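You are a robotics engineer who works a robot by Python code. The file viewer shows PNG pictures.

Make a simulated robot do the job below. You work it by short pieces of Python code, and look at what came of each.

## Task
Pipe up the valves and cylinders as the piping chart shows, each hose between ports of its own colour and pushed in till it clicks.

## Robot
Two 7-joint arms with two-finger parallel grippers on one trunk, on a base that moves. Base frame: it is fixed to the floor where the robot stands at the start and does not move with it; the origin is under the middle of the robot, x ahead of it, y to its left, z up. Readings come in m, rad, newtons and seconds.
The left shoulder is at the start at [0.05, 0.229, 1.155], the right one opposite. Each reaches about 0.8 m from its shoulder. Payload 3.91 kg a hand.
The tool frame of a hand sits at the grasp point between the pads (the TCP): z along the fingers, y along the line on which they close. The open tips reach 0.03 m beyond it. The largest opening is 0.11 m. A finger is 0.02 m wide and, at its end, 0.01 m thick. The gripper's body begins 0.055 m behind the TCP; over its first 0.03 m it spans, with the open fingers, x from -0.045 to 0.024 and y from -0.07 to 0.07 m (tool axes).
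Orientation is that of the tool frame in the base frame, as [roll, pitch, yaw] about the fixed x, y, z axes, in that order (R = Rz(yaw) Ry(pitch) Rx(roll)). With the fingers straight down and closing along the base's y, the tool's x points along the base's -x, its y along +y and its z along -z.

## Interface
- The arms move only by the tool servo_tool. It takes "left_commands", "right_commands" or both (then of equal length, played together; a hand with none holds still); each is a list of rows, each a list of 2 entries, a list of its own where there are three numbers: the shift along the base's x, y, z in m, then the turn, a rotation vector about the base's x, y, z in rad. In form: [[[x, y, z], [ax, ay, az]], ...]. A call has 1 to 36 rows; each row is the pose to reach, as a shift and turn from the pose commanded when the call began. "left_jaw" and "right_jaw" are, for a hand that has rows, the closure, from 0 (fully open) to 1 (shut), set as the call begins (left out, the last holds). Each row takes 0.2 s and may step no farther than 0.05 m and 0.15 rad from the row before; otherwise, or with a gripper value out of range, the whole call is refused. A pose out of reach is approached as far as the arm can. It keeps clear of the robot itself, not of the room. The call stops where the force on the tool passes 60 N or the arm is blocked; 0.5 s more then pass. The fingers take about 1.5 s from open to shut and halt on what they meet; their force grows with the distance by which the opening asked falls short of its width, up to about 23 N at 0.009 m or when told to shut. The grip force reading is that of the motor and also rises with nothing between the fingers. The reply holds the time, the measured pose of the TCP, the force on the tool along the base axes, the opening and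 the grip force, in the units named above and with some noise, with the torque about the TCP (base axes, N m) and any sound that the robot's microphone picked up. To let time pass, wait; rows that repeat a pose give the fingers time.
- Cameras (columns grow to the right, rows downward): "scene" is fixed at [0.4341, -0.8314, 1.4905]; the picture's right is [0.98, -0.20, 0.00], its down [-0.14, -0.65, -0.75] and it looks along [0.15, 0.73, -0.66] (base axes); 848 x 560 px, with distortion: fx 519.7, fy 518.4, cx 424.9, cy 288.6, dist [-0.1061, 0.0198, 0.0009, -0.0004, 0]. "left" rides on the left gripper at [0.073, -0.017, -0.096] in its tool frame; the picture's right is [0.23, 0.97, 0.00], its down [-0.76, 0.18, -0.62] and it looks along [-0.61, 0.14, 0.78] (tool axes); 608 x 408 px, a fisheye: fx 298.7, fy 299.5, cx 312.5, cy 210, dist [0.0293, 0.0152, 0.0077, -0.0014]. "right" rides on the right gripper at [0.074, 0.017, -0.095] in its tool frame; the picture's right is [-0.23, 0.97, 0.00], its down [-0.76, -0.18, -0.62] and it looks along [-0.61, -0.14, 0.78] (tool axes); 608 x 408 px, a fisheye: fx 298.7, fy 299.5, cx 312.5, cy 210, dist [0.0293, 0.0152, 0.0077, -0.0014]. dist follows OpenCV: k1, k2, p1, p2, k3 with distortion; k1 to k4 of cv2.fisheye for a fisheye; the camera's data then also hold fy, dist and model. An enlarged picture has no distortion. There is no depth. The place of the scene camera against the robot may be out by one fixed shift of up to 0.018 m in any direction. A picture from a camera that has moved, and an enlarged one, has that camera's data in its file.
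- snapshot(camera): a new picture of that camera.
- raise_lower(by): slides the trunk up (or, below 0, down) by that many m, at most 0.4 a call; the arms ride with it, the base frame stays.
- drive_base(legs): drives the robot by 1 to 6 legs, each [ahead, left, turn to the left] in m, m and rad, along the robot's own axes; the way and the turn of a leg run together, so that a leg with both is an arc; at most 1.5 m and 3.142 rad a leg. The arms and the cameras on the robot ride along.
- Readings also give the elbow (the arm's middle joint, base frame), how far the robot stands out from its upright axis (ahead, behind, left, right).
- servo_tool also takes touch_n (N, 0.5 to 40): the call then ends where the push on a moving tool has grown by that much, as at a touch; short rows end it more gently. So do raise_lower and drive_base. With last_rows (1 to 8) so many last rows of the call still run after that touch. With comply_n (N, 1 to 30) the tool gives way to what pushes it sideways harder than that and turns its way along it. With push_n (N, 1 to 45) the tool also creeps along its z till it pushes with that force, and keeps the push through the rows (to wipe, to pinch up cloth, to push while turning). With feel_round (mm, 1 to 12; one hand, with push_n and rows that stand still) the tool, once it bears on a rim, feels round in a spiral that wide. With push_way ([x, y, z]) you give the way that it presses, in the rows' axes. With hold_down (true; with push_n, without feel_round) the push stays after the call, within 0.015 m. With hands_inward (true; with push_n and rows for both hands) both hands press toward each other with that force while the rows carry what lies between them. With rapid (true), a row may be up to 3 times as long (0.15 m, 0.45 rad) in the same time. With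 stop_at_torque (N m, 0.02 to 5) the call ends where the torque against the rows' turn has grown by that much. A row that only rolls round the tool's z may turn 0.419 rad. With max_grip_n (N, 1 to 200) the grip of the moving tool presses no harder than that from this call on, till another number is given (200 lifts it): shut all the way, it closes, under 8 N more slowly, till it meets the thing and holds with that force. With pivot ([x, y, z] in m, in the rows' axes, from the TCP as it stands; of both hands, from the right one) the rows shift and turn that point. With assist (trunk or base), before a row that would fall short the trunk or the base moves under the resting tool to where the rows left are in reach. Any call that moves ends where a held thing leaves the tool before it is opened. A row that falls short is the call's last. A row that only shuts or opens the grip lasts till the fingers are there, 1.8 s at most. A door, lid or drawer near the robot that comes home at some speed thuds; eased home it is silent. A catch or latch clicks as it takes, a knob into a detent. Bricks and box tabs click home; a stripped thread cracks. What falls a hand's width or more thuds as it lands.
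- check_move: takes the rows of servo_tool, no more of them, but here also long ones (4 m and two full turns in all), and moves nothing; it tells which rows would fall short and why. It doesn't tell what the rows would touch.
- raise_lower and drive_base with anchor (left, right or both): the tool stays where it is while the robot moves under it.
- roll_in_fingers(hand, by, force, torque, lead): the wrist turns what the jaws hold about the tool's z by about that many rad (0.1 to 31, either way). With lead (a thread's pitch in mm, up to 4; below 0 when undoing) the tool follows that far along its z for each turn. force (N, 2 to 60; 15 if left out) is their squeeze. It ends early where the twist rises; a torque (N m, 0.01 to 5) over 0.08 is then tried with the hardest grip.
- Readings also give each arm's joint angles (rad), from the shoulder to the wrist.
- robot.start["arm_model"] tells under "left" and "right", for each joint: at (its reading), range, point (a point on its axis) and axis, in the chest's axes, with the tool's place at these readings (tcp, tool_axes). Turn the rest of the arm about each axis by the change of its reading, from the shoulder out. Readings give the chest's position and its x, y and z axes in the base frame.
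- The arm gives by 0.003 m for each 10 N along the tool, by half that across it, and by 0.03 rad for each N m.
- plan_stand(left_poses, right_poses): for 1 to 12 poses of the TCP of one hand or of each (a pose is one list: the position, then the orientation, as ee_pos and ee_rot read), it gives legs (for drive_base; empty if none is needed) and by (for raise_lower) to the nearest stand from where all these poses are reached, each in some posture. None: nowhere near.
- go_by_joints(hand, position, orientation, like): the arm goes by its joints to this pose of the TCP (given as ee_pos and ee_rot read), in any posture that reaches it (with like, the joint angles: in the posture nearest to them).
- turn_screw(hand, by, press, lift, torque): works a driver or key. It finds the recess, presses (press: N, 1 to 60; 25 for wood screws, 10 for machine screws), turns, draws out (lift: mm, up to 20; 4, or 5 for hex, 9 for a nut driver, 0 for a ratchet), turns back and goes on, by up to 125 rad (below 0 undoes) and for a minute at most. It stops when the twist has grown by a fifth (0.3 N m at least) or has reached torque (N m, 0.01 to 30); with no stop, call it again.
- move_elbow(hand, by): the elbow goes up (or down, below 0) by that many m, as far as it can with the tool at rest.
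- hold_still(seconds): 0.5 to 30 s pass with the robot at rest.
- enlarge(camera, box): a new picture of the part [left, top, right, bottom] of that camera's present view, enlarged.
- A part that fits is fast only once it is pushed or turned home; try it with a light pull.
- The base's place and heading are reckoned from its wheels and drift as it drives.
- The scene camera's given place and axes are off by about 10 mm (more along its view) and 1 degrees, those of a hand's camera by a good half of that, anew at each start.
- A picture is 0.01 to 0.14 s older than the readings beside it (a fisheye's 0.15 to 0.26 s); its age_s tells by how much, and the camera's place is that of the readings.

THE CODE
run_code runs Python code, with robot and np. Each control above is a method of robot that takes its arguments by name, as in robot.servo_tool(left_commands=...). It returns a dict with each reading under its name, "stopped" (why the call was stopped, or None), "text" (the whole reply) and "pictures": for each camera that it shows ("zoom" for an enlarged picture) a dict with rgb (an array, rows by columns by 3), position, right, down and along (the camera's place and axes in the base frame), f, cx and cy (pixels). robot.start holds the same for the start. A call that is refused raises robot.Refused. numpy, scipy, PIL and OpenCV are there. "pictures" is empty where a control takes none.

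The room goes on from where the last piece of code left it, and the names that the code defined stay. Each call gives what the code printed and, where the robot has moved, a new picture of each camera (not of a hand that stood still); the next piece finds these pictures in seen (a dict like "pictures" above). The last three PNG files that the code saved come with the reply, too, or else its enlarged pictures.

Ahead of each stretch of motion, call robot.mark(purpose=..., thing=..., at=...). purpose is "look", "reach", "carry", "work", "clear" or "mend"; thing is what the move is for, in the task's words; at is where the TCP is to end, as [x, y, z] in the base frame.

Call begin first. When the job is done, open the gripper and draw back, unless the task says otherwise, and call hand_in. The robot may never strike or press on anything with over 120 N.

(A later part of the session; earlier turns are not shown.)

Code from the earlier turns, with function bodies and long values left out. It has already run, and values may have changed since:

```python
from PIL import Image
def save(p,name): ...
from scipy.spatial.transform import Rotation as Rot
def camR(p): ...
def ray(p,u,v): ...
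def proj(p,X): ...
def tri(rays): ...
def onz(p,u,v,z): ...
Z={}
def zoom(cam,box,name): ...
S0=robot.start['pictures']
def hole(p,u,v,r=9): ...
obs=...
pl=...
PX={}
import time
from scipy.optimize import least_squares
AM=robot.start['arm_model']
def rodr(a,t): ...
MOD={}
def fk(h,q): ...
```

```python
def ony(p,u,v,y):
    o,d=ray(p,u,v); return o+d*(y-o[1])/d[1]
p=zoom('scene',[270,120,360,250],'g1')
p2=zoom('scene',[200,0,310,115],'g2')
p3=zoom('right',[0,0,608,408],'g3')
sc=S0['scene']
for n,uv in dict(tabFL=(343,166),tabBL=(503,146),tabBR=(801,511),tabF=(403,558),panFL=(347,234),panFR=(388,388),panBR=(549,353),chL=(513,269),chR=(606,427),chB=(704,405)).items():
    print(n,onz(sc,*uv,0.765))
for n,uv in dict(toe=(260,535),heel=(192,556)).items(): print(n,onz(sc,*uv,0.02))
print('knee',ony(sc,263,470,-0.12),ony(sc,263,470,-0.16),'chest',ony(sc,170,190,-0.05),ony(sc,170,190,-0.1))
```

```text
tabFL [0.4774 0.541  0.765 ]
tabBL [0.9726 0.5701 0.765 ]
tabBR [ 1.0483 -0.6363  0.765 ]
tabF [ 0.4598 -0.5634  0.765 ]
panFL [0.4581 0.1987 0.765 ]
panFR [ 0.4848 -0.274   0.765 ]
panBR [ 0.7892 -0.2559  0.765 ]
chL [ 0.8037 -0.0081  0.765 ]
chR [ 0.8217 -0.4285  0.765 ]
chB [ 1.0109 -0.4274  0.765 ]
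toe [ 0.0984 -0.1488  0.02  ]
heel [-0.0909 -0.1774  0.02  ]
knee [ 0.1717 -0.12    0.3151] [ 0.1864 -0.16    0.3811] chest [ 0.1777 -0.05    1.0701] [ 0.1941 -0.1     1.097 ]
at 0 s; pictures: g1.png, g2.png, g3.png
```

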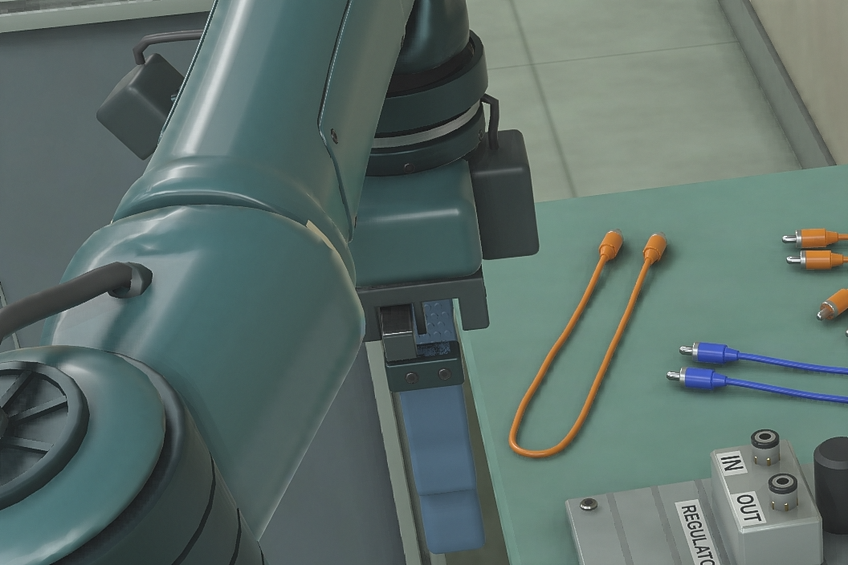

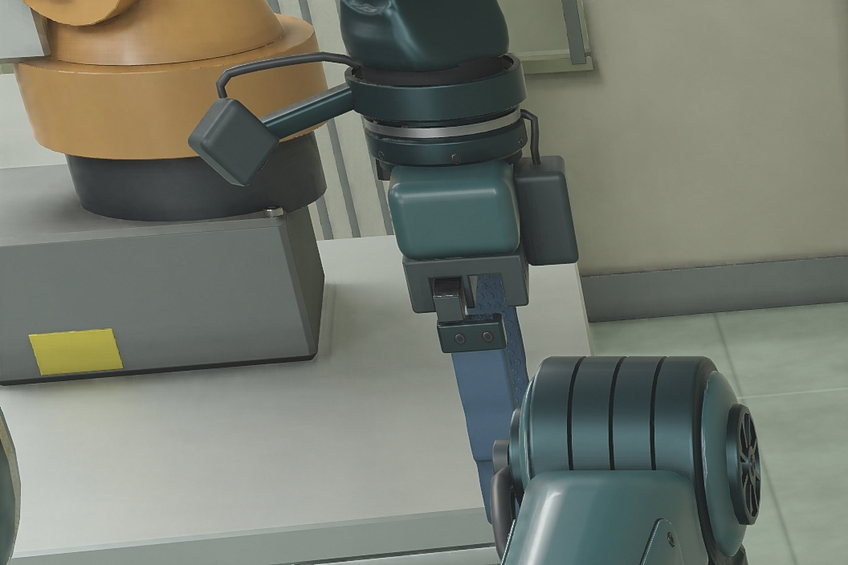

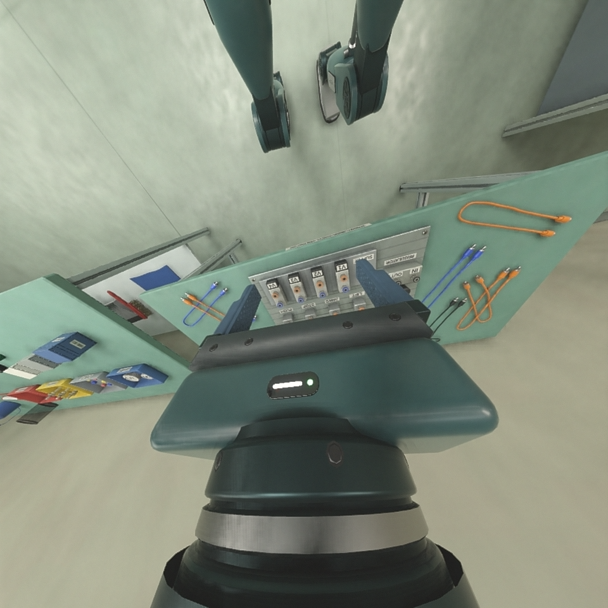

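```python
tl=np.array([0.3412,0.2395,1.1467])
def t2(u,v,dy): 
    X=ony(Z['g2'],u,v,tl[1]+dy)-tl; return np.array([-X[0],X[1],-X[2]])
for n,(u,v,dy) in dict(boxbot=(578,262,-0.02),boxtop=(566,165,-0.02),boxin=(525,264,-0.02),railR=(529,305,-0.055),railL=(411,313,-0.055),bodyR=(520,250,-0.06),bodyL=(398,255,-0.06),camlow=(243,186,-0.032),camout=(188,140,-0.032),camtop=(225,100,-0.032),camin=(280,140,-0.032),flR=(525,90,0),flL=(350,90,0)).items(): print(n,t2(u,v,dy))
tr=np.array([0.4026,-0.105,1.0467])
def t1(u,v,dy): 
    X=ony(Z['g1'],u,v,tr[1]+dy)-tr; return np.array([-X[0],X[1],-X[2]])
for n,(u,v,dy) in dict(tipL=(427,554,-0.065),tipR=(484,548,-0.065),stepL=(418,495,-0.067),stepR=(476,490,-0.067),baseL=(398,392,-0.07),baseR=(464,386,-0.07),boxbot=(539,254,-0.02),boxtop=(528,140,-0.02),camlow=(142,160,0.002),camout=(96,115,0.002)).items(): print(n,t1(u,v,dy))

# initial bundle adjustment
def corr(p,c):  # c: 6 = shift(base), rotvec(base)
    q=dict(p); R=Rot.from_rotvec(c[3:]).as_matrix()
    q['position']=np.array(p['position'])+c[:3]
    for k in('right','down','along'): q[k]=R@np.array(p[k])
    return q
allobs={**obs,**pl}
names=[k for k in allobs if len(allobs[k])>1]
X0=np.array([tri([ray(Z[n],*allobs[k][n]) for n in allobs[k]])[0] for k in names])
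def res(x):
    c={'s':x[0:6],'r':x[6:12],'l':x[12:18]}; zt,zp,zc=x[18:21]; X=x[21:].reshape(-1,3); r=[]
    for k,Xk in zip(names,X):
        for n,uv in allobs[k].items():
            r+=list((proj(corr(Z[n],c[n[0]]),Xk)[0]-uv)/(0.7 if k in obs else 2.0))
        if k[0]=='V': r.append((Xk[2]-zp)/0.0002)
        elif k[:4] in('JAWS','STOP','PUSH'): r.append((Xk[2]-zc)/0.0002)
        elif k in pl: r.append((Xk[2]-zt)/0.001)
    r+=list(c['s'][:3]/0.008)+list(c['s'][3:]/0.012)
    for h in 'rl': r+=list(c[h][:3]/0.004)+list(c[h][3:]/0.007)
    return np.array(r)
s=least_squares(res,np.r_[np.zeros(18),0.772,0.828,0.828,X0.ravel()],x_scale=0.001)
print(s.cost,len(s.fun)); print(s.x[:18].reshape(3,6),s.x[18:21])
for k,X in zip(names,s.x[21:].reshape(-1,3)): print(k,X)
C0=s.x[:18].reshape(3,6).copy()
```

```text
boxbot [-0.0438 -0.02   -0.0462]
boxtop [-0.0456 -0.02   -0.0835]
boxin [-0.0221 -0.02   -0.0467]
railR [-0.023  -0.055  -0.0409]
railL [ 0.0238 -0.055  -0.0408]
bodyR [-0.0239 -0.06   -0.0634]
bodyL [ 0.0233 -0.06   -0.0643]
camlow [ 0.0796 -0.032  -0.0854]
camout [ 0.0955 -0.032  -0.1028]
camtop [ 0.0781 -0.032  -0.1161]
camin [ 0.0614 -0.032  -0.1011]
flR [-0.0335 -0.     -0.1073]
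flL [ 0.0347 -0.     -0.1104]
tipL [ 0.0051 -0.065   0.0398]
tipR [-0.0155 -0.065   0.0402]
stepL [ 0.0045 -0.067   0.0122]
stepR [-0.0159 -0.067   0.013 ]
baseL [ 0.0049 -0.07   -0.0329]
baseR [-0.0173 -0.07   -0.0324]
boxbot [-0.0492 -0.02   -0.0518]
boxtop [-0.0502 -0.02   -0.0955]
camlow [ 0.0801  0.002  -0.0906]
camout [ 0.0912  0.002  -0.1082]
18.171889531269528 265
[[-0.0008 -0.008  -0.0096  0.0177  0.0006 -0.0033]
 [ 0.0012  0.0035  0.0059  0.0096  0.0033 -0.0023]
 [-0.001  -0.0015 -0.0035  0.0062 -0.0028  0.0033]] [0.7758 0.8293 0.8275]
V1o [ 0.5227 -0.0218  0.8293]
V1b [ 0.5568 -0.0201  0.8293]
V2o [ 0.5258 -0.0841  0.8293]
V2b [ 0.5599 -0.0825  0.8293]
V3o [ 0.5288 -0.1464  0.8293]
V3b [ 0.5629 -0.1447  0.8293]
V4o [ 0.5318 -0.2087  0.8293]
V4b [ 0.5659 -0.207   0.8293]
SUP [0.532  0.0392 0.8093]
IN [0.5694 0.1588 0.8275]
AIR [0.7177 0.1488 0.8236]
JAWSo [ 0.646  -0.0541  0.8275]
STOPo [ 0.6498 -0.1324  0.8274]
STOPb [ 0.7219 -0.1289  0.8275]
PUSHo [ 0.6535 -0.2108  0.8275]
PUSHb [ 0.7256 -0.2073  0.8275]
Ba1t [ 0.4778 -0.3776  0.776 ]
Ba1b [ 0.4955 -0.4103  0.7759]
Ba2t [ 0.5046 -0.3631  0.7758]
Ba2b [ 0.5219 -0.3959  0.7757]
Oa1t [ 0.4894 -0.498   0.7753]
Oa1b [ 0.5225 -0.4803  0.7764]
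Oa2t [ 0.5009 -0.5255  0.7753]
Oa2b [ 0.5342 -0.5078  0.7767]
Bd1t [0.5335 0.3177 0.7758]
Bd1b [0.5668 0.3031 0.7757]
Bd2t [0.545  0.3454 0.776 ]
Bd2b [0.5788 0.3307 0.7754]
Oc1t [0.6291 0.4434 0.776 ]
Oc1b [0.6647 0.4354 0.7756]
Oc2t [0.6309 0.4715 0.776 ]
Oc2b [0.6675 0.4661 0.7756]
Od1t [0.6496 0.3417 0.776 ]
Od1b [0.6804 0.3623 0.7759]
Od2t [0.6361 0.3672 0.7757]
Od2b [0.6646 0.3924 0.7764]
Ka1t [0.7105 0.3461 0.7756]
Ka1b [0.7452 0.3355 0.7754]
Ka2t [0.7193 0.375  0.7759]
Ka2b [0.7548 0.3636 0.7758]
at 0 s; pictures: none, as the robot has not moved
```

```python
CS=C0[0].copy()
def sz(n,u,v,z=0.776): return onz(corr(Z[n] if isinstance(n,str) else n,CS),u,v,z)
P3={k:X for k,X in zip(names,s.x[21:].reshape(-1,3))}
for k,(n,a,b) in dict(Bb1=('s6',(77,193),(190,285)),Bb2=('s6',(90,140),(217,217)),Bc1=('s6',(459,234),(597,323)),Bc2=('s6',(579,116),(701,210)),Kb1=('s7',(434,473),(461,428)),Kb2=('s7',(520,489),(525,440))).items():
    P3[k+'t']=sz(n,*a);P3[k+'b']=sz(n,*b)
for k,(a,b) in dict(Ob1=((511,301),(469,272)),Ob2=((475,333),(432,307))).items():
    P3[k+'t']=onz(corr(Z['l3'],C0[2]),*a,0.776);P3[k+'b']=onz(corr(Z['l3'],C0[2]),*b,0.776)
PL={}
for k in sorted(set(k[:3] for k in P3 if k[0] in 'BOK' and k[1] in 'abcd')):
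    t,b=P3[k+'t'],P3[k+'b']; u=t-b; L=np.linalg.norm(u); u[2]=0; u/=np.linalg.norm(u); c=(t+b)/2-0.0005*u; c[2]=0.776
    PL[k]=(c,u); print(k,c,u,round(np.degrees(np.arctan2(u[1],u[0]))),round(L,4))
PORT={k:P3[k].copy() for k in obs if k in P3}
for k,n in dict(OUT='s3',LIFTo='s3',LIFTb='s3',JAWSb='s2').items(): PORT[k]=sz(n,*obs[k][n],0.8275); print(k,PORT[k])
zoom('scene',[375,370,715,560],'n1')
def plen(n,pts,z=0.772):
    X=np.array([sz(n,*q,z) for q in pts]); return np.linalg.norm(np.diff(X,axis=0),axis=1).sum()
print('Ba',plen('n1',[(80,238),(190,362),(290,483),(320,512),(350,518),(370,495),(360,466),(240,340),(115,211)]))
print('Bb',plen('n1',[(280,148),(375,226),(470,300),(545,345),(585,350),(597,328),(580,302),(410,200),(289,125)]))
print('Bc',plen('n1',[(418,161),(545,244),(690,337),(745,367),(770,355),(758,326),(650,255),(520,178),(455,123)]))
print('Oa',plen('n1',[(147,331),(330,186),(385,153),(412,157),(422,180),(400,206),(300,277),(176,369)]))
cs=corr(sc,CS)
print('chart top',ony(cs,745,293,-0.42),ony(cs,598,155,0.0), sz(sc,513,269,0.769), sz(sc,606,427,0.769), sz(sc,704,405,0.769))
print('table',sz(sc,343,166,0.769),sz(sc,503,146,0.769),sz(sc,801,511,0.769),sz(sc,403,558,0.769))
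print('dia',np.linalg.norm(sz('s5',286,354)-sz('s5',324,412)),np.linalg.norm(sz('s5',560,161)-sz('s5',573,180)))
```

```text
Ba1 [ 0.4869 -0.3944  0.776 ] [-0.4763  0.8793  0.    ] 118 0.0371
Ba2 [ 0.5135 -0.3799  0.776 ] [-0.4663  0.8846  0.    ] 118 0.0371
Bb1 [ 0.6322 -0.3562  0.776 ] [-0.5142  0.8577  0.    ] 121 0.036
Bb2 [ 0.6421 -0.3403  0.776 ] [-0.6348  0.7727  0.    ] 129 0.0365
Bc1 [ 0.7195 -0.3864  0.776 ] [-0.5933  0.805   0.    ] 126 0.0376
Bc2 [ 0.7583 -0.3606  0.776 ] [-0.48    0.8773  0.    ] 119 0.0369
Bd1 [0.5506 0.3102 0.776 ] [-0.9151  0.4032  0.    ] 156 0.0364
Bd2 [0.5624 0.3379 0.776 ] [-0.9172  0.3984  0.    ] 157 0.0369
Ka1 [0.7283 0.3407 0.776 ] [-0.9564  0.292   0.    ] 163 0.0363
Ka2 [0.7376 0.3691 0.776 ] [-0.9523  0.3051  0.    ] 162 0.0373
Kb1 [0.8279 0.1576 0.776 ] [-0.5874 -0.8093  0.    ] -126 0.0368
Kb2 [0.8549 0.1411 0.776 ] [-0.3824 -0.924   0.    ] -112 0.0368
Oa1 [ 0.5064 -0.4889  0.776 ] [-0.8823 -0.4707  0.    ] -152 0.0376
Oa2 [ 0.518  -0.5164  0.776 ] [-0.8837 -0.4681  0.    ] -152 0.0377
Ob1 [0.5173 0.4887 0.776 ] [0.3649 0.931  0.    ] 69 0.0366
Ob2 [0.5452 0.4779 0.776 ] [0.3336 0.9427 0.    ] 71 0.0364
Oc1 [0.6473 0.4393 0.776 ] [-0.9753  0.2207  0.    ] 167 0.0365
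Oc2 [0.6497 0.4687 0.776 ] [-0.9896  0.1441  0.    ] 172 0.037
Od1 [0.6654 0.3523 0.776 ] [-0.8309 -0.5564  0.    ] -146 0.0371
Od2 [0.6508 0.3801 0.776 ] [-0.7492 -0.6623  0.    ] -139 0.038
OUT [0.5716 0.1147 0.8275]
LIFTo [0.6423 0.0244 0.8275]
LIFTb [0.7145 0.0279 0.8275]
JAWSb [ 0.7182 -0.0506  0.8275]
Ba 0.4769181752742641
Bb 0.47593433514541955
Bc 0.47452426842459244
Oa 0.46155385094215
chart top [ 0.9755 -0.42    1.0226] [0.956  0.     1.0279] [ 0.8055 -0.0037  0.769 ] [ 0.8182 -0.4287  0.769 ] [ 1.0055 -0.4283  0.769 ]
table [0.4813 0.5668 0.769 ] [0.9844 0.595  0.769 ] [ 1.0388 -0.6365  0.769 ] [ 0.4591 -0.5621  0.769 ]
dia 0.012461717034439004 0.004342283093128097
at 0 s; pictures: n1.png
```

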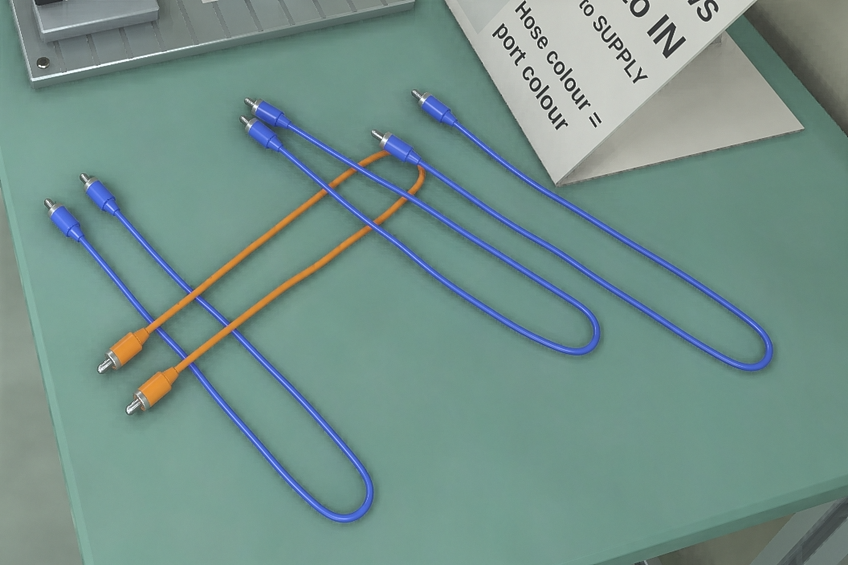

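```python
def Rx(t): return rodr([1,0,0],t)
def Ry(t): return rodr([0,1,0],t)
def Rz(t): return rodr([0,0,1],t)
R0=np.diag([-1,1,-1.]); LO=MOD['left']['rng'][:,0]; HI=MOD['left']['rng'][:,1]
_q4=np.linspace(0.14,2.513,400); _w=np.array([np.array([0.02,0,-0.31])+Ry(-a)@np.array([-0.02,0,-0.30]) for a in _q4]); _d=np.linalg.norm(_w,axis=1)
def ik_all(h,p,R,n=48):
    """p,R in chest frame. returns list of (q,elbow,margin)"""
    s=1 if h=='left' else -1
    S=np.array([0.05,0.229*s,0]); W=p-0.19*R[:,2]; v=W-S; d=np.linalg.norm(v)
    if d>_d[0] or d<_d[-1]: return []
    q4=np.interp(-d,-_d,_q4); w=np.array([0.02,0,-0.31])+Ry(-q4)@np.array([-0.02,0,-0.30])
    A=Rot.align_vectors([v/d],[w/np.linalg.norm(w)])[0].as_matrix()
    Rs=Rot.from_rotvec(np.outer(np.linspace(0,2*np.pi,n,endpoint=False),v/d)).as_matrix()@A
    out=[]
    M=np.transpose(Rs@Ry(-q4),(0,2,1))@R@R0.T
    e1=Rot.from_matrix(Rs).as_euler('YXZ'); e2=Rot.from_matrix(M).as_euler('ZYZ')
    wrap=lambda a:(a+np.pi)%(2*np.pi)-np.pi
    for i in range(n):
        for a in (e1[i],np.array([e1[i][0]+np.pi,np.pi-e1[i][1],e1[i][2]+np.pi])):
            for b in (e2[i],np.array([e2[i][0]+np.pi,-e2[i][1],e2[i][2]+np.pi])):
                q=wrap(np.array([-a[0],s*a[1],s*a[2],q4,s*b[0],-b[1],s*b[2]]))
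                m=np.minimum(q-LO,HI-q).min()
                if m>0: out.append((q,S+Rs[i]@np.array([0.02,0,-0.31]),m))
    return out
def hv(az): return np.array([np.cos(az),np.sin(az),0.])
UP=np.array([0,0,1.])
def Rpick(az,e):   # pin points along az; fingers e below the horizontal
    u=hv(az); z=u*np.cos(e)-UP*np.sin(e); x=u*np.sin(e)+UP*np.cos(e); return np.array([x,np.cross(z,x),z]).T
def Rins(lean,e):  # hand leans toward azimuth lean
    u=hv(lean); z=-u*np.sin(e)-UP*np.cos(e); x=u*np.cos(e)-UP*np.sin(e); return np.array([x,np.cross(z,x),z]).T
def tochest(st,p,R):
    B=Rz(st[2]); return B.T@(p-np.array([st[0],st[1],st[3]])),B.T@R
def best(h,st,p,R):
    sol=ik_all(h,*tochest(st,p,R),n=24); s=1 if h=='left' else -1
    sol=[x for x in sol if x[1][1]*s>0.2 and x[1][2]+st[3]>0.92]
    return max([x[2] for x in sol]) if sol else -1
import warnings; warnings.filterwarnings('ignore')
q=np.array(robot.start['left_joint angles']); p,R,_,_=fk('left',q); print(min(np.abs(x[0]-q).max() for x in ik_all('left',p,R,360)))
e=np.radians(37)
for h,keys,stands in (('right',['Ba1','Bb1','Bb2','Bc1','Bc2','Oa1'],[(x,y,np.radians(a),z) for x in(0.1,0.17,0.22) for y in(-0.15,0.0) for a in(0,25) for z in(1.155,1.26)]),
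    ('left',['Bd1','Ka1','Kb1','Kb2','Ob1','Oc1','Od1'],[(x,y,np.radians(a),z) for x in(0.17,0.22) for y in(0,0.15) for a in(0,-20,-40) for z in(1.155,1.26)])):
    print(h,keys)
    for st in stands:
        r=[]
        for k in keys:
            c,u=PL[k]; R=Rpick(np.arctan2(u[1],u[0]),e); r.append(best(h,st,c-0.022*R[:,2],R))
        print(np.round(st,2),np.round(r,2))
```

```text
0.0015232798926526625
right ['Ba1', 'Bb1', 'Bb2', 'Bc1', 'Bc2', 'Oa1']
[ 0.1  -0.15  0.    1.16] [ 0.67 -1.   -1.   -1.   -1.    0.17]
[ 0.1  -0.15  0.    1.26] [ 0.65 -1.   -1.   -1.   -1.   -1.  ]
[ 0.1  -0.15  0.44  1.16] [ 0.67  0.58  0.44 -1.   -1.    0.36]
[ 0.1  -0.15  0.44  1.26] [ 0.71 -1.   -1.   -1.   -1.    0.47]
[0.1  0.   0.   1.16] [ 0.35 -1.   -1.   -1.   -1.    0.43]
[0.1  0.   0.   1.26] [-1 -1 -1 -1 -1 -1]
[0.1  0.   0.44 1.16] [ 0.42 -1.   -1.   -1.   -1.    0.65]
[0.1  0.   0.44 1.26] [ 0.36 -1.   -1.   -1.   -1.    0.59]
[ 0.17 -0.15  0.    1.16] [ 0.8   0.58  0.4  -1.   -1.    0.28]
[ 0.17 -0.15  0.    1.26] [ 0.74 -1.   -1.   -1.   -1.    0.37]
[ 0.17 -0.15  0.44  1.16] [0.42 0.73 0.67 0.35 0.26 0.27]
[ 0.17 -0.15  0.44  1.26] [ 0.61  0.63  0.57 -1.   -1.    0.49]
[0.17 0.   0.   1.16] [ 0.5 -1.  -1.  -1.  -1.   0.3]
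[0.17 0.   0.   1.26] [ 0.41 -1.   -1.   -1.   -1.    0.42]
[0.17 0.   0.44 1.16] [ 0.25  0.38  0.35 -1.   -1.    0.55]
[0.17 0.   0.44 1.26] [ 0.51 -1.   -1.   -1.   -1.    0.59]
[ 0.22 -0.15  0.    1.16] [ 0.77  0.65  0.6  -1.   -1.    0.27]
[ 0.22 -0.15  0.    1.26] [ 0.77  0.62  0.39 -1.   -1.    0.36]
[ 0.22 -0.15  0.44  1.16] [0.36 0.77 0.76 0.55 0.59 0.29]
[ 0.22 -0.15  0.44  1.26] [ 0.46  0.7   0.66  0.26 -1.    0.49]
[0.22 0.   0.   1.16] [ 0.57  0.39  0.29 -1.   -1.    0.26]
[0.22 0.   0.   1.26] [ 0.51 -1.   -1.   -1.   -1.    0.41]
[0.22 0.   0.44 1.16] [ 0.21  0.49  0.42 -1.   -1.    0.51]
[0.22 0.   0.44 1.26] [ 0.39  0.4   0.37 -1.   -1.    0.6 ]
left ['Bd1', 'Ka1', 'Kb1', 'Kb2', 'Ob1', 'Oc1', 'Od1']
[0.17 0.   0.   1.16] [ 0.2  -1.   -1.   -1.    0.42 -1.   -1.  ]
[0.17 0.   0.   1.26] [ 0.26 -1.   -1.   -1.    0.73 -1.   -1.  ]
[ 0.17  0.   -0.35  1.16] [ 0.32 -1.   -1.   -1.    0.37  0.18 -1.  ]
[ 0.17  0.   -0.35  1.26] [ 0.43 -1.   -1.   -1.    0.59 -1.   -1.  ]
[ 0.17  0.   -0.7   1.16] [ 0.42  0.16 -1.   -1.    0.38  0.4   0.16]
[ 0.17  0.   -0.7   1.26] [ 0.56 -1.   -1.   -1.    0.73 -1.   -1.  ]
[0.17 0.15 0.   1.16] [ 0.22 -1.   -1.   -1.    0.17 -1.   -1.  ]
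[0.17 0.15 0.   1.26] [-1.   -1.   -1.   -1.    0.53 -1.   -1.  ]
[ 0.17  0.15 -0.35  1.16] [ 0.3  -1.   -1.   -1.    0.1   0.29  0.38]
[ 0.17  0.15 -0.35  1.26] [ 0.38 -1.   -1.   -1.    0.48 -1.   -1.  ]
[ 0.17  0.15 -0.7   1.16] [ 0.35  0.22 -1.   -1.    0.17  0.39  0.43]
[ 0.17  0.15 -0.7   1.26] [ 0.52 -1.   -1.   -1.    0.38  0.44  0.41]
[0.22 0.   0.   1.16] [ 0.29 -1.   -1.   -1.    0.38 -1.   -1.  ]
[0.22 0.   0.   1.26] [ 0.36 -1.   -1.   -1.    0.73 -1.   -1.  ]
[ 0.22  0.   -0.35  1.16] [ 0.35  0.18 -1.   -1.    0.29  0.43  0.25]
[ 0.22  0.   -0.35  1.26] [ 0.5  -1.   -1.   -1.    0.56 -1.   -1.  ]
[ 0.22  0.   -0.7   1.16] [0.57 0.38 0.38 0.55 0.33 0.46 0.33]
[ 0.22  0.   -0.7   1.26] [ 0.63 -1.   -1.   -1.    0.66  0.49 -1.  ]
[0.22 0.15 0.   1.16] [ 0.28 -1.   -1.   -1.    0.08  0.14  0.29]
[0.22 0.15 0.   1.26] [ 0.29 -1.   -1.   -1.    0.55 -1.   -1.  ]
[ 0.22  0.15 -0.35  1.16] [ 0.35  0.12 -1.   -1.    0.14  0.35  0.47]
[ 0.22  0.15 -0.35  1.26] [ 0.43 -1.   -1.   -1.    0.49  0.36  0.44]
[ 0.22  0.15 -0.7   1.16] [0.42 0.33 0.65 0.81 0.12 0.47 0.53]
[ 0.22  0.15 -0.7   1.26] [ 0.55  0.33 -1.   -1.    0.3   0.49  0.48]
at 0 s; pictures: none, as the robot has not moved
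```

```python
print('waist',ony(cs,68,298,0.0),'pelvis side',ony(cs,45,355,-0.16),ony(cs,45,355,-0.19),'pelvis front',ony(cs,128,292,0.0),ony(cs,118,330,-0.12),'hip',ony(cs,70,385,-0.19),ony(cs,70,385,-0.22))
print('cabinet',sz(sc,322,278,0.0),sz(sc,165,262,0.0))
for uv in [(510,130),(405,190),(205,233),(238,242),(190,372),(85,300)]: print(uv,onz(Z['g3'],*uv,0.0))
def rpy2R(r): return Rot.from_euler('xyz',r).as_matrix()
ST=robot.start
def cur(h,r=None):
    r=r or ST; return np.array(r[h+'_ee_pos']),rpy2R(r[h+'_ee_rot'])
def rows_from(p0,Rm0,poses): return [[list(map(float,p-p0)),list(map(float,Rot.from_matrix(R@Rm0.T).as_rotvec()))] for p,R in poses]
def virt(st,p,R):
    pc,Rc=tochest(st,p,R); return pc+np.array(ST['chest position']),Rc
st=(0.17,-0.22,np.radians(35),1.155)
c,u=PL['Bc1']; R=Rpick(np.arctan2(u[1],u[0]),e); pk=c-0.022*R[:,2]
Ri=Rins(np.radians(150),e); pi_=PORT['STOPb']+[0,0,0.01]-0.022*Ri[:,2]
poses=[virt(st,pk+[0,0,0.08],R),virt(st,pk,R),virt(st,pk+[0,0,0.1],R),virt(st,pi_+[0,0,0.06],Ri),virt(st,pi_,Ri)]
r=robot.check_move(right_commands=rows_from(*cur('right'),poses)); print(r)
```

```text
waist [-0.0956  0.      0.8493] pelvis side [-0.0844 -0.16    0.8566] [-0.0616 -0.19    0.8842] pelvis front [0.0189 0.     0.8435] [ 0.031  -0.12    0.8545] hip [-0.0552 -0.19    0.8065] [-0.0326 -0.22    0.8377]
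cabinet [0.3462 1.0195 0.    ] [-0.3955  1.3071  0.    ]
(510, 130) [0.3333 1.0134 0.    ]
(405, 190) [0.4713 0.5319 0.    ]
(205, 233) [ 0.4035 -0.8515  0.    ]
(238, 242) [ 0.5156 -0.6467  0.    ]
(190, 372) [ 2.2101 -2.4796  0.    ]
(85, 300) [ 0.671  -2.4337  0.    ]
{'stopped': None, 'text': 'every row is in reach', 'every row is in reach': '', 'pictures': {}}
at 0 s; pictures: scene
```

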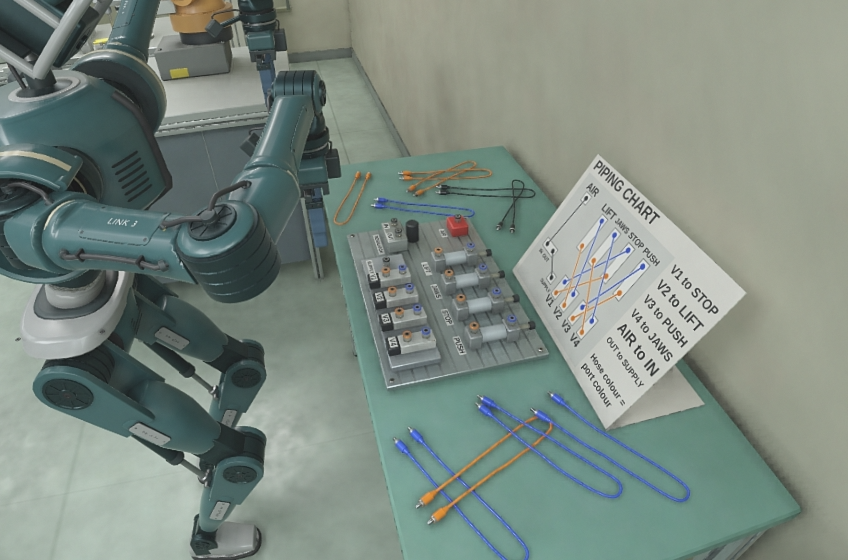

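```python
D=np.radians
def chk(h,poses,st=None):
    if st is not None: poses=[virt(st,*x) for x in poses]
    try: return robot.check_move(**{h+'_commands':rows_from(*cur(h),poses)})['text']
    except robot.Refused as ex: return 'REF '+str(ex)
def cyc(k,port,lean,e=D(36)):
    c,u=PL[k]; R=Rpick(np.arctan2(u[1],u[0]),e); pk=c-0.022*R[:,2]
    Ri=Rins(D(lean),e); pi_=PORT[port]+[0,0,0.01]-0.022*Ri[:,2]
    return [(pk+[0,0,0.08],R),(pk,R),(pk+[0,0,0.1],R),(pi_+[0,0,0.08],Ri),(pi_,Ri)]
t0=time.time()
for st in [(0.17,-0.22,D(35),1.155),(0.2,-0.25,D(35),1.22),(0.22,-0.2,D(20),1.2)]:
    print(np.round(st,2))
    for k,port,lean in [('Bb1','PUSHb',150),('Bb2','V3b',135),('Bc2','JAWSb',150),('Bc1','V4b',135),('Oa1','V3o',180),('Oa2','PUSHo',180),('Ba1','V1b',135),('Ba2','STOPb',150)]:
        print('  ',k,port,lean,chk('right',cyc(k,port,lean),st)[:260])
print(time.time()-t0)
```

```text
[ 0.17 -0.22  0.61  1.16]
   Bb1 PUSHb 150 every row is in reach
   Bb2 V3b 135 every row is in reach
   Bc2 JAWSb 150 every row is in reach
   Bc1 V4b 135 every row is in reach
   Oa1 V3o 180 right hand would fall short: row 4, 5 (row 4: joint 4 at its end (1 is at the shoulder); short by 0.168 m and 0.82 rad; another posture of the arm reaches the last pose; with assist the robot looks for a place from which the rows are in reach)
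   Oa2 PUSHo 180 every row is in reach
   Ba1 V1b 135 every row is in reach
   Ba2 STOPb 150 every row is in reach
[ 0.2  -0.25  0.61  1.22]
   Bb1 PUSHb 150 every row is in reach
   Bb2 V3b 135 every row is in reach
   Bc2 JAWSb 150 every row is in reach
   Bc1 V4b 135 every row is in reach
   Oa1 V3o 180 every row is in reach
   Oa2 PUSHo 180 every row is in reach
   Ba1 V1b 135 every row is in reach
   Ba2 STOPb 150 every row is in reach
[ 0.22 -0.2   0.35  1.2 ]
   Bb1 PUSHb 150 every row is in reach
   Bb2 V3b 135 every row is in reach
   Bc2 JAWSb 150 every row is in reach
   Bc1 V4b 135 every row is in reach
   Oa1 V3o 180 every row is in reach
   Oa2 PUSHo 180 every row is in reach
   Ba1 V1b 135 every row is in reach
   Ba2 STOPb 150 every row is in reach
4.647977828979492
at 0 s; pictures: scene
```

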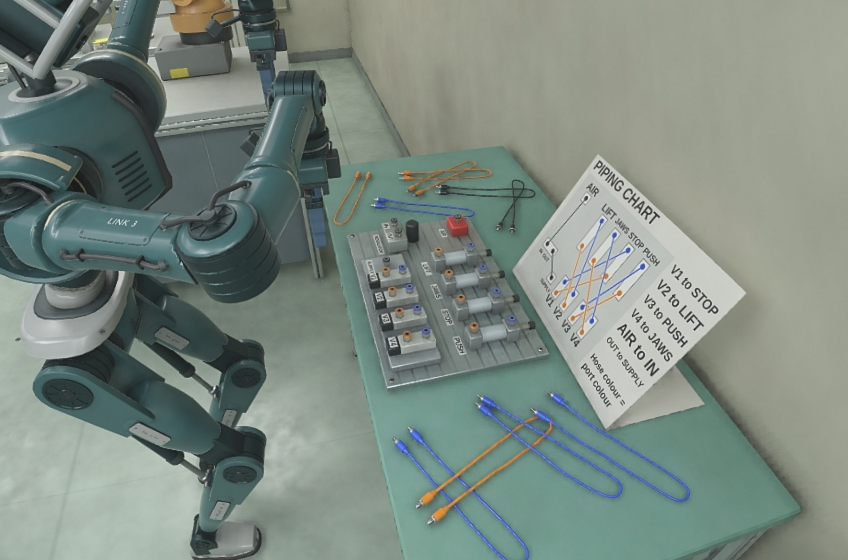

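```python
from PIL import ImageDraw
def overlay(p,segs,name,pts=None,scale=1,col=(255,0,0)):
    im=Image.fromarray(np.asarray(p['rgb']).astype('uint8')); im=im.resize((im.width*scale,im.height*scale),Image.BICUBIC); d=ImageDraw.Draw(im)
    for a,b in segs:
        q=(proj(p,np.linspace(a,b,12))+0.5)*scale-0.5; d.line([tuple(x) for x in q],fill=col,width=1)
    if pts is not None:
        for q in (proj(p,pts)+0.5)*scale-0.5: d.ellipse([q[0]-2,q[1]-2,q[0]+2,q[1]+2],outline=(255,255,0))
    if name: im.save(name)
    return im
def finger_segs(p,R,w):
    S=[]
    for sg in(1,-1):
        y0=sg*w/2;y1=sg*(w/2+0.01)
        c=[(0.01,y0),(0.01,y1),(-0.01,y1),(-0.01,y0)]
        for i in range(4):
            S.append(((c[i][0],c[i][1],0.03),(c[(i+1)%4][0],c[(i+1)%4][1],0.03)))
            S.append(((c[i][0],c[i][1],0.03),(c[i][0],c[i][1],0.0)))
    return [(p+R@np.array(a),p+R@np.array(b)) for a,b in S]
a=zoom('right',[165,155,245,235],'f1'); b=zoom('right',[400,105,480,185],'f2'); c=zoom('left',[160,115,240,195],'f3'); d_=zoom('left',[400,160,480,240],'f4')
ims=[overlay(x,finger_segs(*cur(h),0.11),None) for x,h in((a,'right'),(b,'right'),(c,'left'),(d_,'left'))]
def tile(ims,name,cols=2):
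    w=max(i.width for i in ims);h=max(i.height for i in ims); T=Image.new('RGB',(w*cols,h*((len(ims)+cols-1)//cols)))
    for k,i in enumerate(ims): T.paste(i,((k%cols)*w,(k//cols)*h))
    T.save(name)
import os
for f in('f1','f2','f3','f4'): os.remove(f+'.png')
tile(ims,'fing.png')
for h in('left','right'):
    p,R=cur(h); cp=S0[h]; print(h,R.T@(cp['position']-p),'\n',(R.T@camR(cp)).T)
```

```text
left [ 0.074  -0.0185 -0.0963] 
 [[ 0.2282  0.9736  0.0003]
 [-0.7601  0.1783 -0.6249]
 [-0.6084  0.1425  0.7807]]
right [ 0.0716  0.018  -0.094 ] 
 [[-0.2257  0.9742  0.001 ]
 [-0.7614 -0.1757 -0.6239]
 [-0.6077 -0.1416  0.7814]]
at 0 s; pictures: fing.png
```

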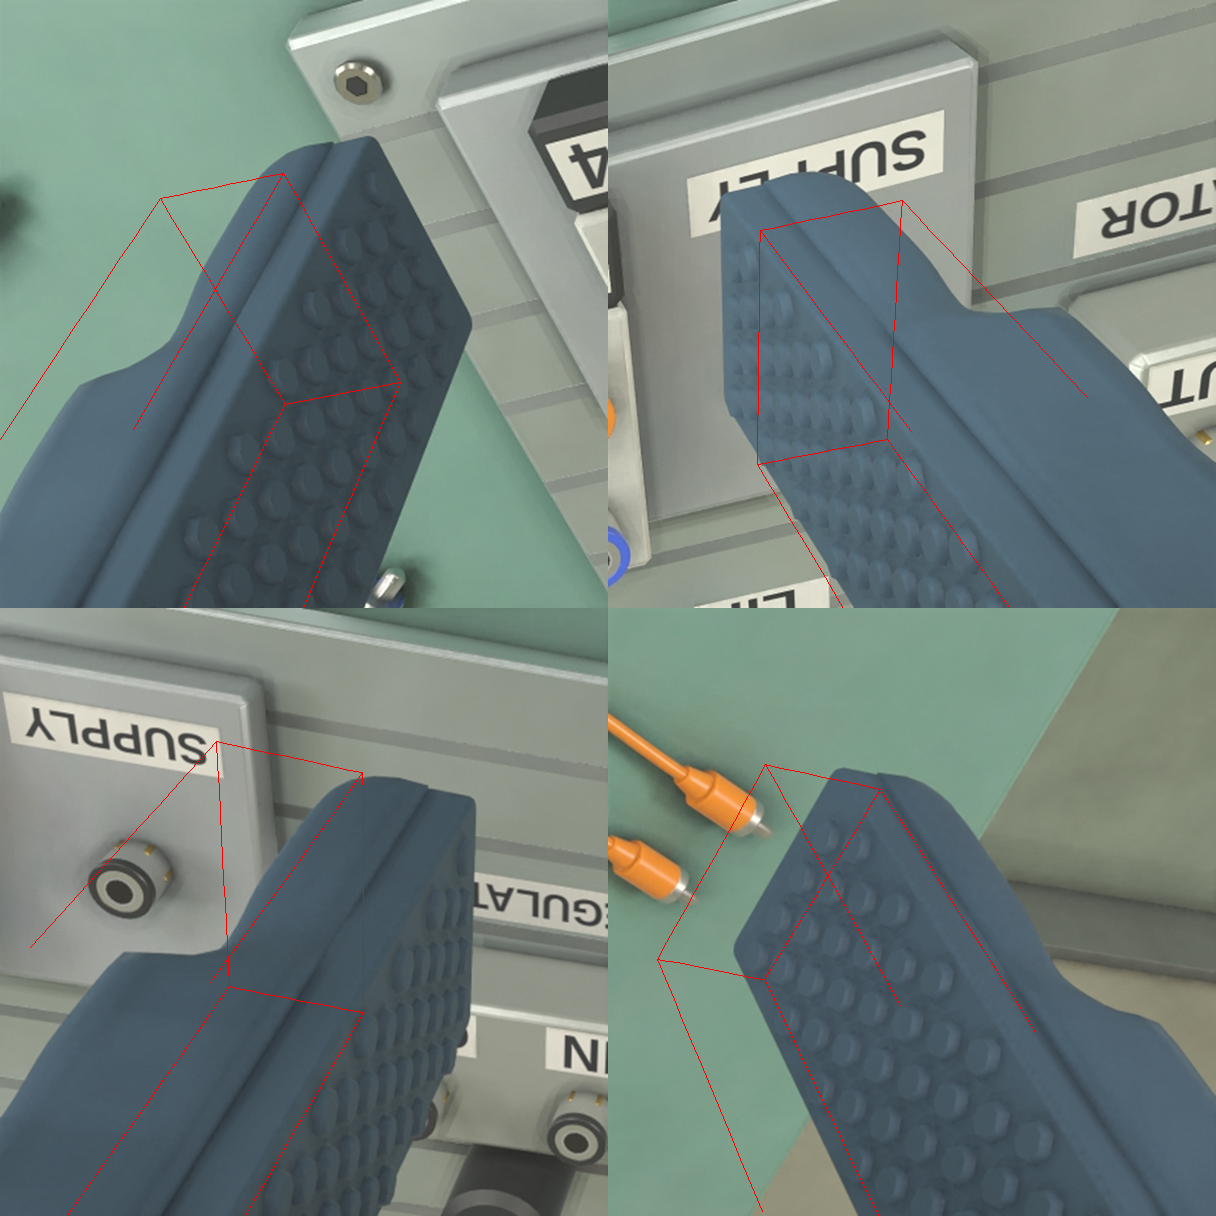

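```python
NOM={}
for h in('left','right'):
    p,R=cur(h); cp=S0[h]; NOM[h]=(R.T@(cp['position']-p),R.T@camR(cp))
def meta(p): return {k:v for k,v in p.items() if k!='rgb'}
OB=[]   # (cam, stand, picture meta, point name, uv, sigma px)
FO=[]   # finger obs: (cam, meta, sx, sy, width, uv)
cn={'s':'scene','r':'right','l':'left'}
for k,o in allobs.items():
    if k in pl or k in obs:
        for n,uv in o.items(): OB.append((cn[n[0]],0,meta(Z[n]),k,np.array(uv,float),0.8 if k in obs else 2.5))
for h,n,sx,sy,uv in [('right','f1',1,-1,(377,137)),('right','f1',-1,-1,(473,324)),('right','f2',1,1,(114,194)),('right','f2',-1,1,(118,410)),('left','f3',1,-1,(476,190)),('left','f3',-1,-1,(469,420)),('left','f4',1,1,(229,159)),('left','f4',-1,1,(124,342))]:
    FO.append((h,meta(Z[n]),sx,sy,0.11,np.array(uv,float)))
CAL={'scene':np.zeros(6),'right':np.zeros(6),'left':np.zeros(6)}; STD={0:np.zeros(3)}; FG=np.array([0.0095,0.03,0.0])
WP={k:v.copy() for k,v in {**P3,**PORT}.items()}
PIV=np.array([0.6,-0.05,0])
def s2w(sd,p,R=None):
    B=Rz(sd[2]); q=B@(p-PIV)+PIV+np.array([sd[0],sd[1],0]); return q if R is None else (q,B@R)
def w2s(sd,p,R=None):
    B=Rz(-sd[2]); q=B@(p-PIV-np.array([sd[0],sd[1],0]))+PIV; return q if R is None else (q,B@R)
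def fix(p,cam,stand=None,cal=None,sd=None):
    c=(cal or CAL)[cam]; Rc=camR(p); pos=np.array(p['position'])+Rc@c[:3]; Rc=Rc@Rot.from_rotvec(c[3:]).as_matrix()
    if cam!='scene': pos,Rc=s2w(STD[STAND if stand is None else stand] if sd is None else sd,pos,Rc)
    q=dict(p); q['position']=pos; q['right'],q['down'],q['along']=Rc.T; return q
def fixtool(p,cam,cal=None):
    c=(cal or CAL)[cam]; pos,Rc=NOM[cam]; q=dict(p); q['position']=pos+Rc@c[:3]; q['right'],q['down'],q['along']=(Rc@Rot.from_rotvec(c[3:]).as_matrix()).T; return q
STAND=0
EXTRA=[]  # functions(P,cal,std)->list of residuals
def ba(verbose=True):
    global FG
    pn=sorted(set(o[3] for o in OB)); sk=[k for k in STD if k!=0]
    groups={}
    for o in OB: groups.setdefault((o[0],o[1],tuple(np.round(o[2]['position'],6)),tuple(np.round(o[2]['along'],6))),[]).append(o)
    G=[]
    for key,os_ in groups.items():
        m=os_[0][2]; nn=[];sg=[]
        for o in os_:
            d=camR(o[2]).T@ray(o[2],*o[4])[1]; nn.append(d); sg.append(o[5]/o[2]['f']*d[2])
        G.append((key[0],key[1],m,[pn.index(o[3]) for o in os_],np.array(nn),np.array(sg),os_))
    hg=[i for i,g in enumerate(G) if g[0]!='scene']
    x0=np.r_[CAL['scene'],CAL['right'],CAL['left'],FG,0.776,0.829,0.8275,np.concatenate([STD[k] for k in sk]) if sk else [],np.concatenate([WP[k] for k in pn]),np.zeros(3*len(hg))]
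    def un(x):
        cal={'scene':x[:6],'right':x[6:12],'left':x[12:18]}; std={0:np.zeros(3)}; i=24
        for k in sk: std[k]=x[i:i+3]; i+=3
        return cal,x[18:21],x[21:24],std,x[i:i+3*len(pn)].reshape(-1,3),x[i+3*len(pn):].reshape(-1,3)
    def f(x,det=False):
        cal,fg,zz,std,X,dv=un(x); r=[];det_=[]
        for gi,(cam,st_,m,idx,nn,sg,os_) in enumerate(G):
            q=fix(m,cam,cal=cal,sd=std[st_]); pos=q['position']+(dv[hg.index(gi)] if cam!='scene' else 0)
            c=(X[idx]-pos)@camR(q); dist=np.linalg.norm(c,axis=1); c/=dist[:,None]
            ee=(c-nn)/np.hypot(sg,0.00012/dist)[:,None]; r.append(ee.ravel())
            if det: det_+=[(round(float(np.linalg.norm(a)),1),cam,st_,o[3]) for a,o in zip(ee,os_)]
        for h,m,sx,sy,w,uv in FO:
            r.append((proj(fixtool(m,h,cal),[sx*fg[0],sy*(w/2+fg[2]),fg[1]])[0]-uv)/(3.0*m['f']/1800))
        P=dict(zip(pn,X)); e_=[]
        for k,Xk in P.items():
            if k[0]=='V': e_.append((Xk[2]-zz[1])/0.0001)
            elif k[:4] in('JAWS','STOP','PUSH','LIFT'): e_.append((Xk[2]-zz[2])/0.0001)
            elif k in pl: e_.append((Xk[2]-zz[0])/0.001)
            e_+=list((Xk-WP[k])/0.05)
        for g in EXTRA: e_+=list(g(P,cal,std,zz))
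        r+=[e_,cal['scene'][:3]/0.008,cal['scene'][3:]/0.012,cal['right'][:3]/0.004,cal['right'][3:]/0.007,cal['left'][:3]/0.004,cal['left'][3:]/0.007,(fg-[0.0095,0.03,0])/[0.0007,0.0005,0.0003],dv.ravel()/0.0003]
        for k in sk: r.append(std[k]/[0.02,0.02,0.03])
        return det_ if det else np.concatenate(r)
    s=least_squares(f,x0,x_scale=0.001,loss='soft_l1',f_scale=2.0,max_nfev=25)
    cal,FG,zz,std,X,dv=un(s.x); CAL.update({k:v.copy() for k,v in cal.items()}); STD.update({k:v.copy() for k,v in std.items()}); WP.update(dict(zip(pn,X.copy())))
    globals()['ZZ']=zz.copy()
    if verbose:
        sdv=np.sqrt(np.diag(np.linalg.inv(s.jac.T@s.jac)))
        print('cost',round(s.cost,1),'n',len(s.fun),'FG',FG,'z',zz,'+-',sdv[21:24]); 
        for i,k in enumerate(('scene','right','left')): print(k,CAL[k],'+-',sdv[6*i:6*i+6])
        print('stands',STD,'max view shift',np.abs(dv).max().round(5)); print('worst',sorted(f(s.x,True))[::-1][:5])
ba()
for k in obs: print(k,WP[k])
```

```text
cost 67.4 n 542 FG [ 0.0094  0.0304 -0.0016] z [0.7775 0.8306 0.828 ] +- [0.0032 0.003  0.0031]
scene [-0.0011  0.018  -0.0032  0.0192  0.002   0.0093] +- [0.0037 0.003  0.0053 0.002  0.0032 0.0028]
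right [-0.0027  0.0055 -0.0065  0.0058  0.0041  0.0109] +- [0.0003 0.0008 0.0023 0.0041 0.0019 0.0017]
left [-0.0085 -0.0014  0.0011 -0.0026  0.0095  0.0064] +- [0.0005 0.0006 0.0022 0.0029 0.0025 0.0015]
stands {0: array([0., 0., 0.])} max view shift 0.00247
worst [(1.7, 'left', 0, 'Od2b'), (1.3, 'left', 0, 'V4b'), (1.2, 'right', 0, 'Oa1b'), (1.2, 'left', 0, 'V4o'), (1.1, 'left', 0, 'JAWSo')]
V1o [ 0.5223 -0.0282  0.8306]
V1b [ 0.5564 -0.0266  0.8306]
V2o [ 0.5251 -0.0905  0.8306]
V2b [ 0.5591 -0.089   0.8306]
V3o [ 0.5278 -0.1528  0.8306]
V3b [ 0.5618 -0.1513  0.8306]
V4o [ 0.5305 -0.215   0.8306]
V4b [ 0.5646 -0.2135  0.8306]
SUP [0.5317 0.0323 0.8111]
IN [0.5696 0.1513 0.8295]
OUT [0.5724 0.1131 0.8255]
AIR [0.7176 0.1411 0.8252]
LIFTo [0.6422 0.0185 0.828 ]
LIFTb [0.7143 0.0217 0.828 ]
JAWSo [ 0.6454 -0.0605  0.828 ]
JAWSb [ 0.7175 -0.057   0.828 ]
STOPo [ 0.6487 -0.1388  0.828 ]
STOPb [ 0.7208 -0.1356  0.828 ]
PUSHo [ 0.652  -0.2171  0.828 ]
PUSHb [ 0.7241 -0.2139  0.828 ]
at 0 s; pictures: none, as the robot has not moved
```

```python
for i in range(4):
    r=robot.snapshot(camera='right'); p=r['pictures']['right']; print(repr(p['position']),p['along'],p['age_s'],r['text'])
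print(r.keys())
print(repr(S0['right']['position'].tolist()), ST['right_ee_pos'], ST['right_ee_rot'], ST['right_joint angles'])
for i in range(2):
    r=robot.snapshot(camera='left'); p=r['pictures']['left']; print(repr(p['position']),p['along'],p['age_s'],r['text'])
# consistency of enlarged vs raw fisheye
raw=S0['right']
for n,uv in (('f1',(377,137)),('f2',(114,194)),('r1',obs['V1o']['r1']),('r1',obs['V4b']['r1'])):
    o,d=ray(Z[n],*uv); print(n,proj(raw,o+d*0.2),meta(Z[n]))
im=Image.fromarray(raw['rgb']).crop((190,100,440,240)).resize((1250,700),Image.BICUBIC); im.save('raw.png')
```

```text
array([ 0.331 , -0.087 ,  1.1407]) [ 0.6076 -0.1415 -0.7815] 0.196 taken
array([ 0.331 , -0.087 ,  1.1407]) [ 0.6076 -0.1415 -0.7815] 0.196 taken
array([ 0.331 , -0.087 ,  1.1407]) [ 0.6076 -0.1415 -0.7815] 0.196 taken
array([ 0.331 , -0.087 ,  1.1407]) [ 0.6076 -0.1415 -0.7815] 0.196 taken
dict_keys(['stopped', 'text', 'taken', 'pictures'])
[0.331, -0.087, 1.1407] [0.4026, -0.105, 1.0467] [3.141, 0.0, 3.141] [1.651, 0.599, -1.401, 1.92, -1.433, 1.749, -1.801]
array([0.2672, 0.2209, 1.243 ]) [ 0.6083  0.1433 -0.7806] 0.245 taken
array([0.2672, 0.2209, 1.243 ]) [ 0.6083  0.1433 -0.7806] 0.245 taken
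f1 [[212.8437 169.6821]] {'position': array([ 0.331 , -0.087 ,  1.1407]), 'right': array([ 0.2263,  0.9741, -0.0004]), 'down': array([ 0.7613, -0.1765,  0.6238]), 'along': array([ 0.6076, -0.1415, -0.7815]), 'f': 1963.7, 'cx': 1058.8, 'cy': 412.2, 'age_s': 0.196}
f2 [[415.2223 123.6959]] {'position': array([ 0.331 , -0.087 ,  1.1407]), 'right': array([ 0.2263,  0.9741, -0.0004]), 'down': array([ 0.7613, -0.1765,  0.6238]), 'along': array([ 0.6076, -0.1415, -0.7815]), 'f': 1765.1, 'cx': -532.5, 'cy': 735.9, 'age_s': 0.196}
r1 [[394.544  158.9005]] {'position': array([ 0.331 , -0.087 ,  1.1407]), 'right': array([ 0.2263,  0.9741, -0.0004]), 'down': array([ 0.7613, -0.1765,  0.6238]), 'along': array([ 0.6076, -0.1415, -0.7815]), 'f': 755.2, 'cx': 251.2, 'cy': 403.5, 'age_s': 0.196}
r1 [[261.9608 213.325 ]] {'position': array([ 0.331 , -0.087 ,  1.1407]), 'right': array([ 0.2263,  0.9741, -0.0004]), 'down': array([ 0.7613, -0.1765,  0.6238]), 'along': array([ 0.6076, -0.1415, -0.7815]), 'f': 755.2, 'cx': 251.2, 'cy': 403.5, 'age_s': 0.196}
at 0 s; pictures: raw.png
```

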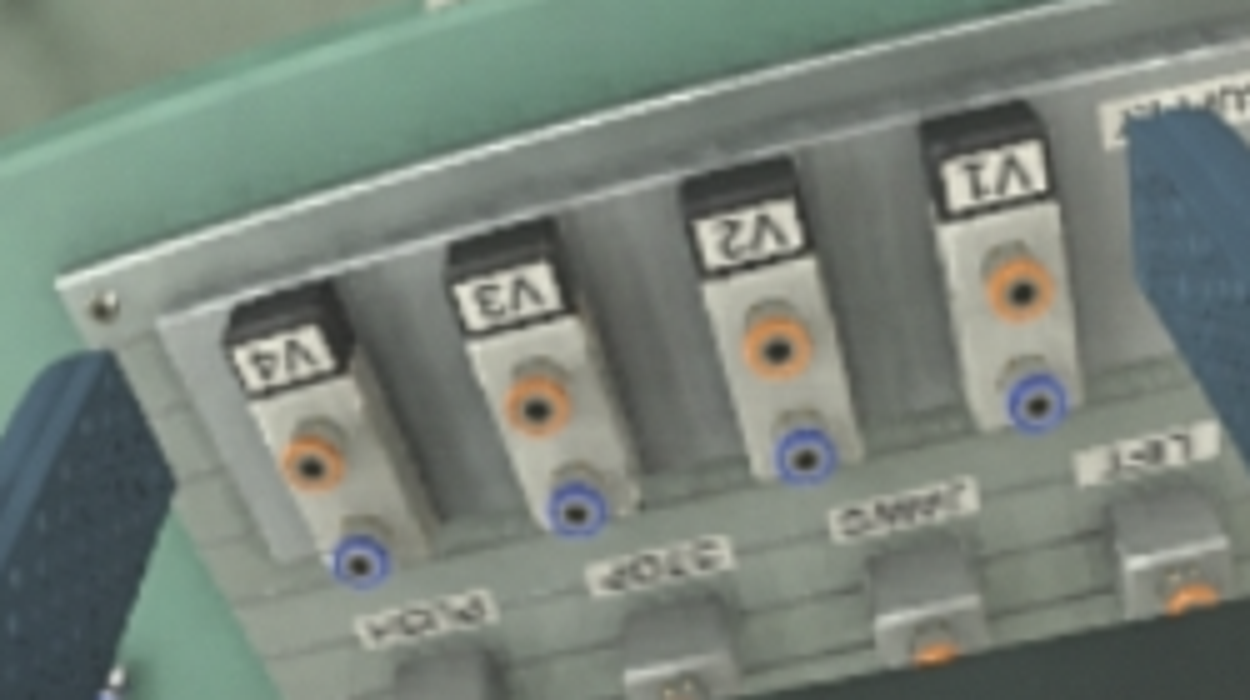

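```python
def upd(r):
    global ST
    if 'right_ee_pos' in r: ST=r
    return r
def brief(r,h):
    return f"t={r['clock']} stop={r['stopped']} pos={np.array(r[h+'_ee_pos'])} F={r[h+'_contact_force']} T={r[h+'_ft_torque']} w={r[h+'_width']} g={r[h+'_gripper_force']} q={r[h+'_joint angles']}"
def arc(dx,dy,th):
    V=np.array([[np.sin(th),-(1-np.cos(th))],[1-np.cos(th),np.sin(th)]])/th; return list(map(float,np.linalg.solve(V,[dx,dy])))+[float(th)]
robot.mark(purpose='reach',thing='blue hose',at=[0.614,-0.124,1.09])
r=upd(robot.raise_lower(by=0.045)); print(brief(r,'right'))
r=upd(robot.drive_base(legs=[arc(0.21,-0.22,D(28))])); print(r['text']); print(r['pictures'].keys())
```

```text
t=1.2 stop=None pos=[ 0.4031 -0.1053  1.09  ] F=[-0.1, 0.5, 0.0] T=[0.0, 0.0, 0.0] w=0.1102 g=0.0 q=[1.651, 0.599, -1.401, 1.918, -1.433, 1.749, -1.803]
clock: 8.3
left_ee_pos: [0.3959, 0.1587, 1.193]
left_ee_rot: [-3.14, 0.0, -2.672]
left_contact_force: [0.3, -0.6, 0.4]
left_ft_torque: [0.0, 0.02, -0.03]
left_width: 0.1098
left_gripper_force: 0.1
left_joint angles: [-0.309, 2.292, 0.709, 2.079, 2.3, -1.47, 0.841]
left_elbow: [0.1123, 0.2554, 1.3984]
right_ee_pos: [0.6063, -0.1227, 1.0912]
right_ee_rot: [-3.142, -0.002, -2.674]
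right_contact_force: [0.0, 0.8, 0.9]
right_ft_torque: [-0.01, -0.01, 0.0]
right_width: 0.1102
right_gripper_force: 0.0
right_joint angles: [1.653, 0.599, -1.401, 1.918, -1.433, 1.749, -1.803]
right_elbow: [0.656, -0.4128, 1.2245]
trunk travel left (down, up): [-0.42, 0.083]
robot x, y, heading: [0.1991, -0.2094, 0.465]
stands out: [0.448, 0.295, 0.526, 0.449]
chest position: [0.1996, -0.2097, 1.1994]
chest axes: [[0.8924, 0.4513, 0.0], [-0.4513, 0.8924, 0.0], [0.0, 0.0, 1.0]]
stops so far: 1
stopped in leg 1: the robot was blocked (the scanner: something stands in the base's way); the commanded pose is now the measured one
dict_keys([])
at 8 s; pictures: scene, right, left
```

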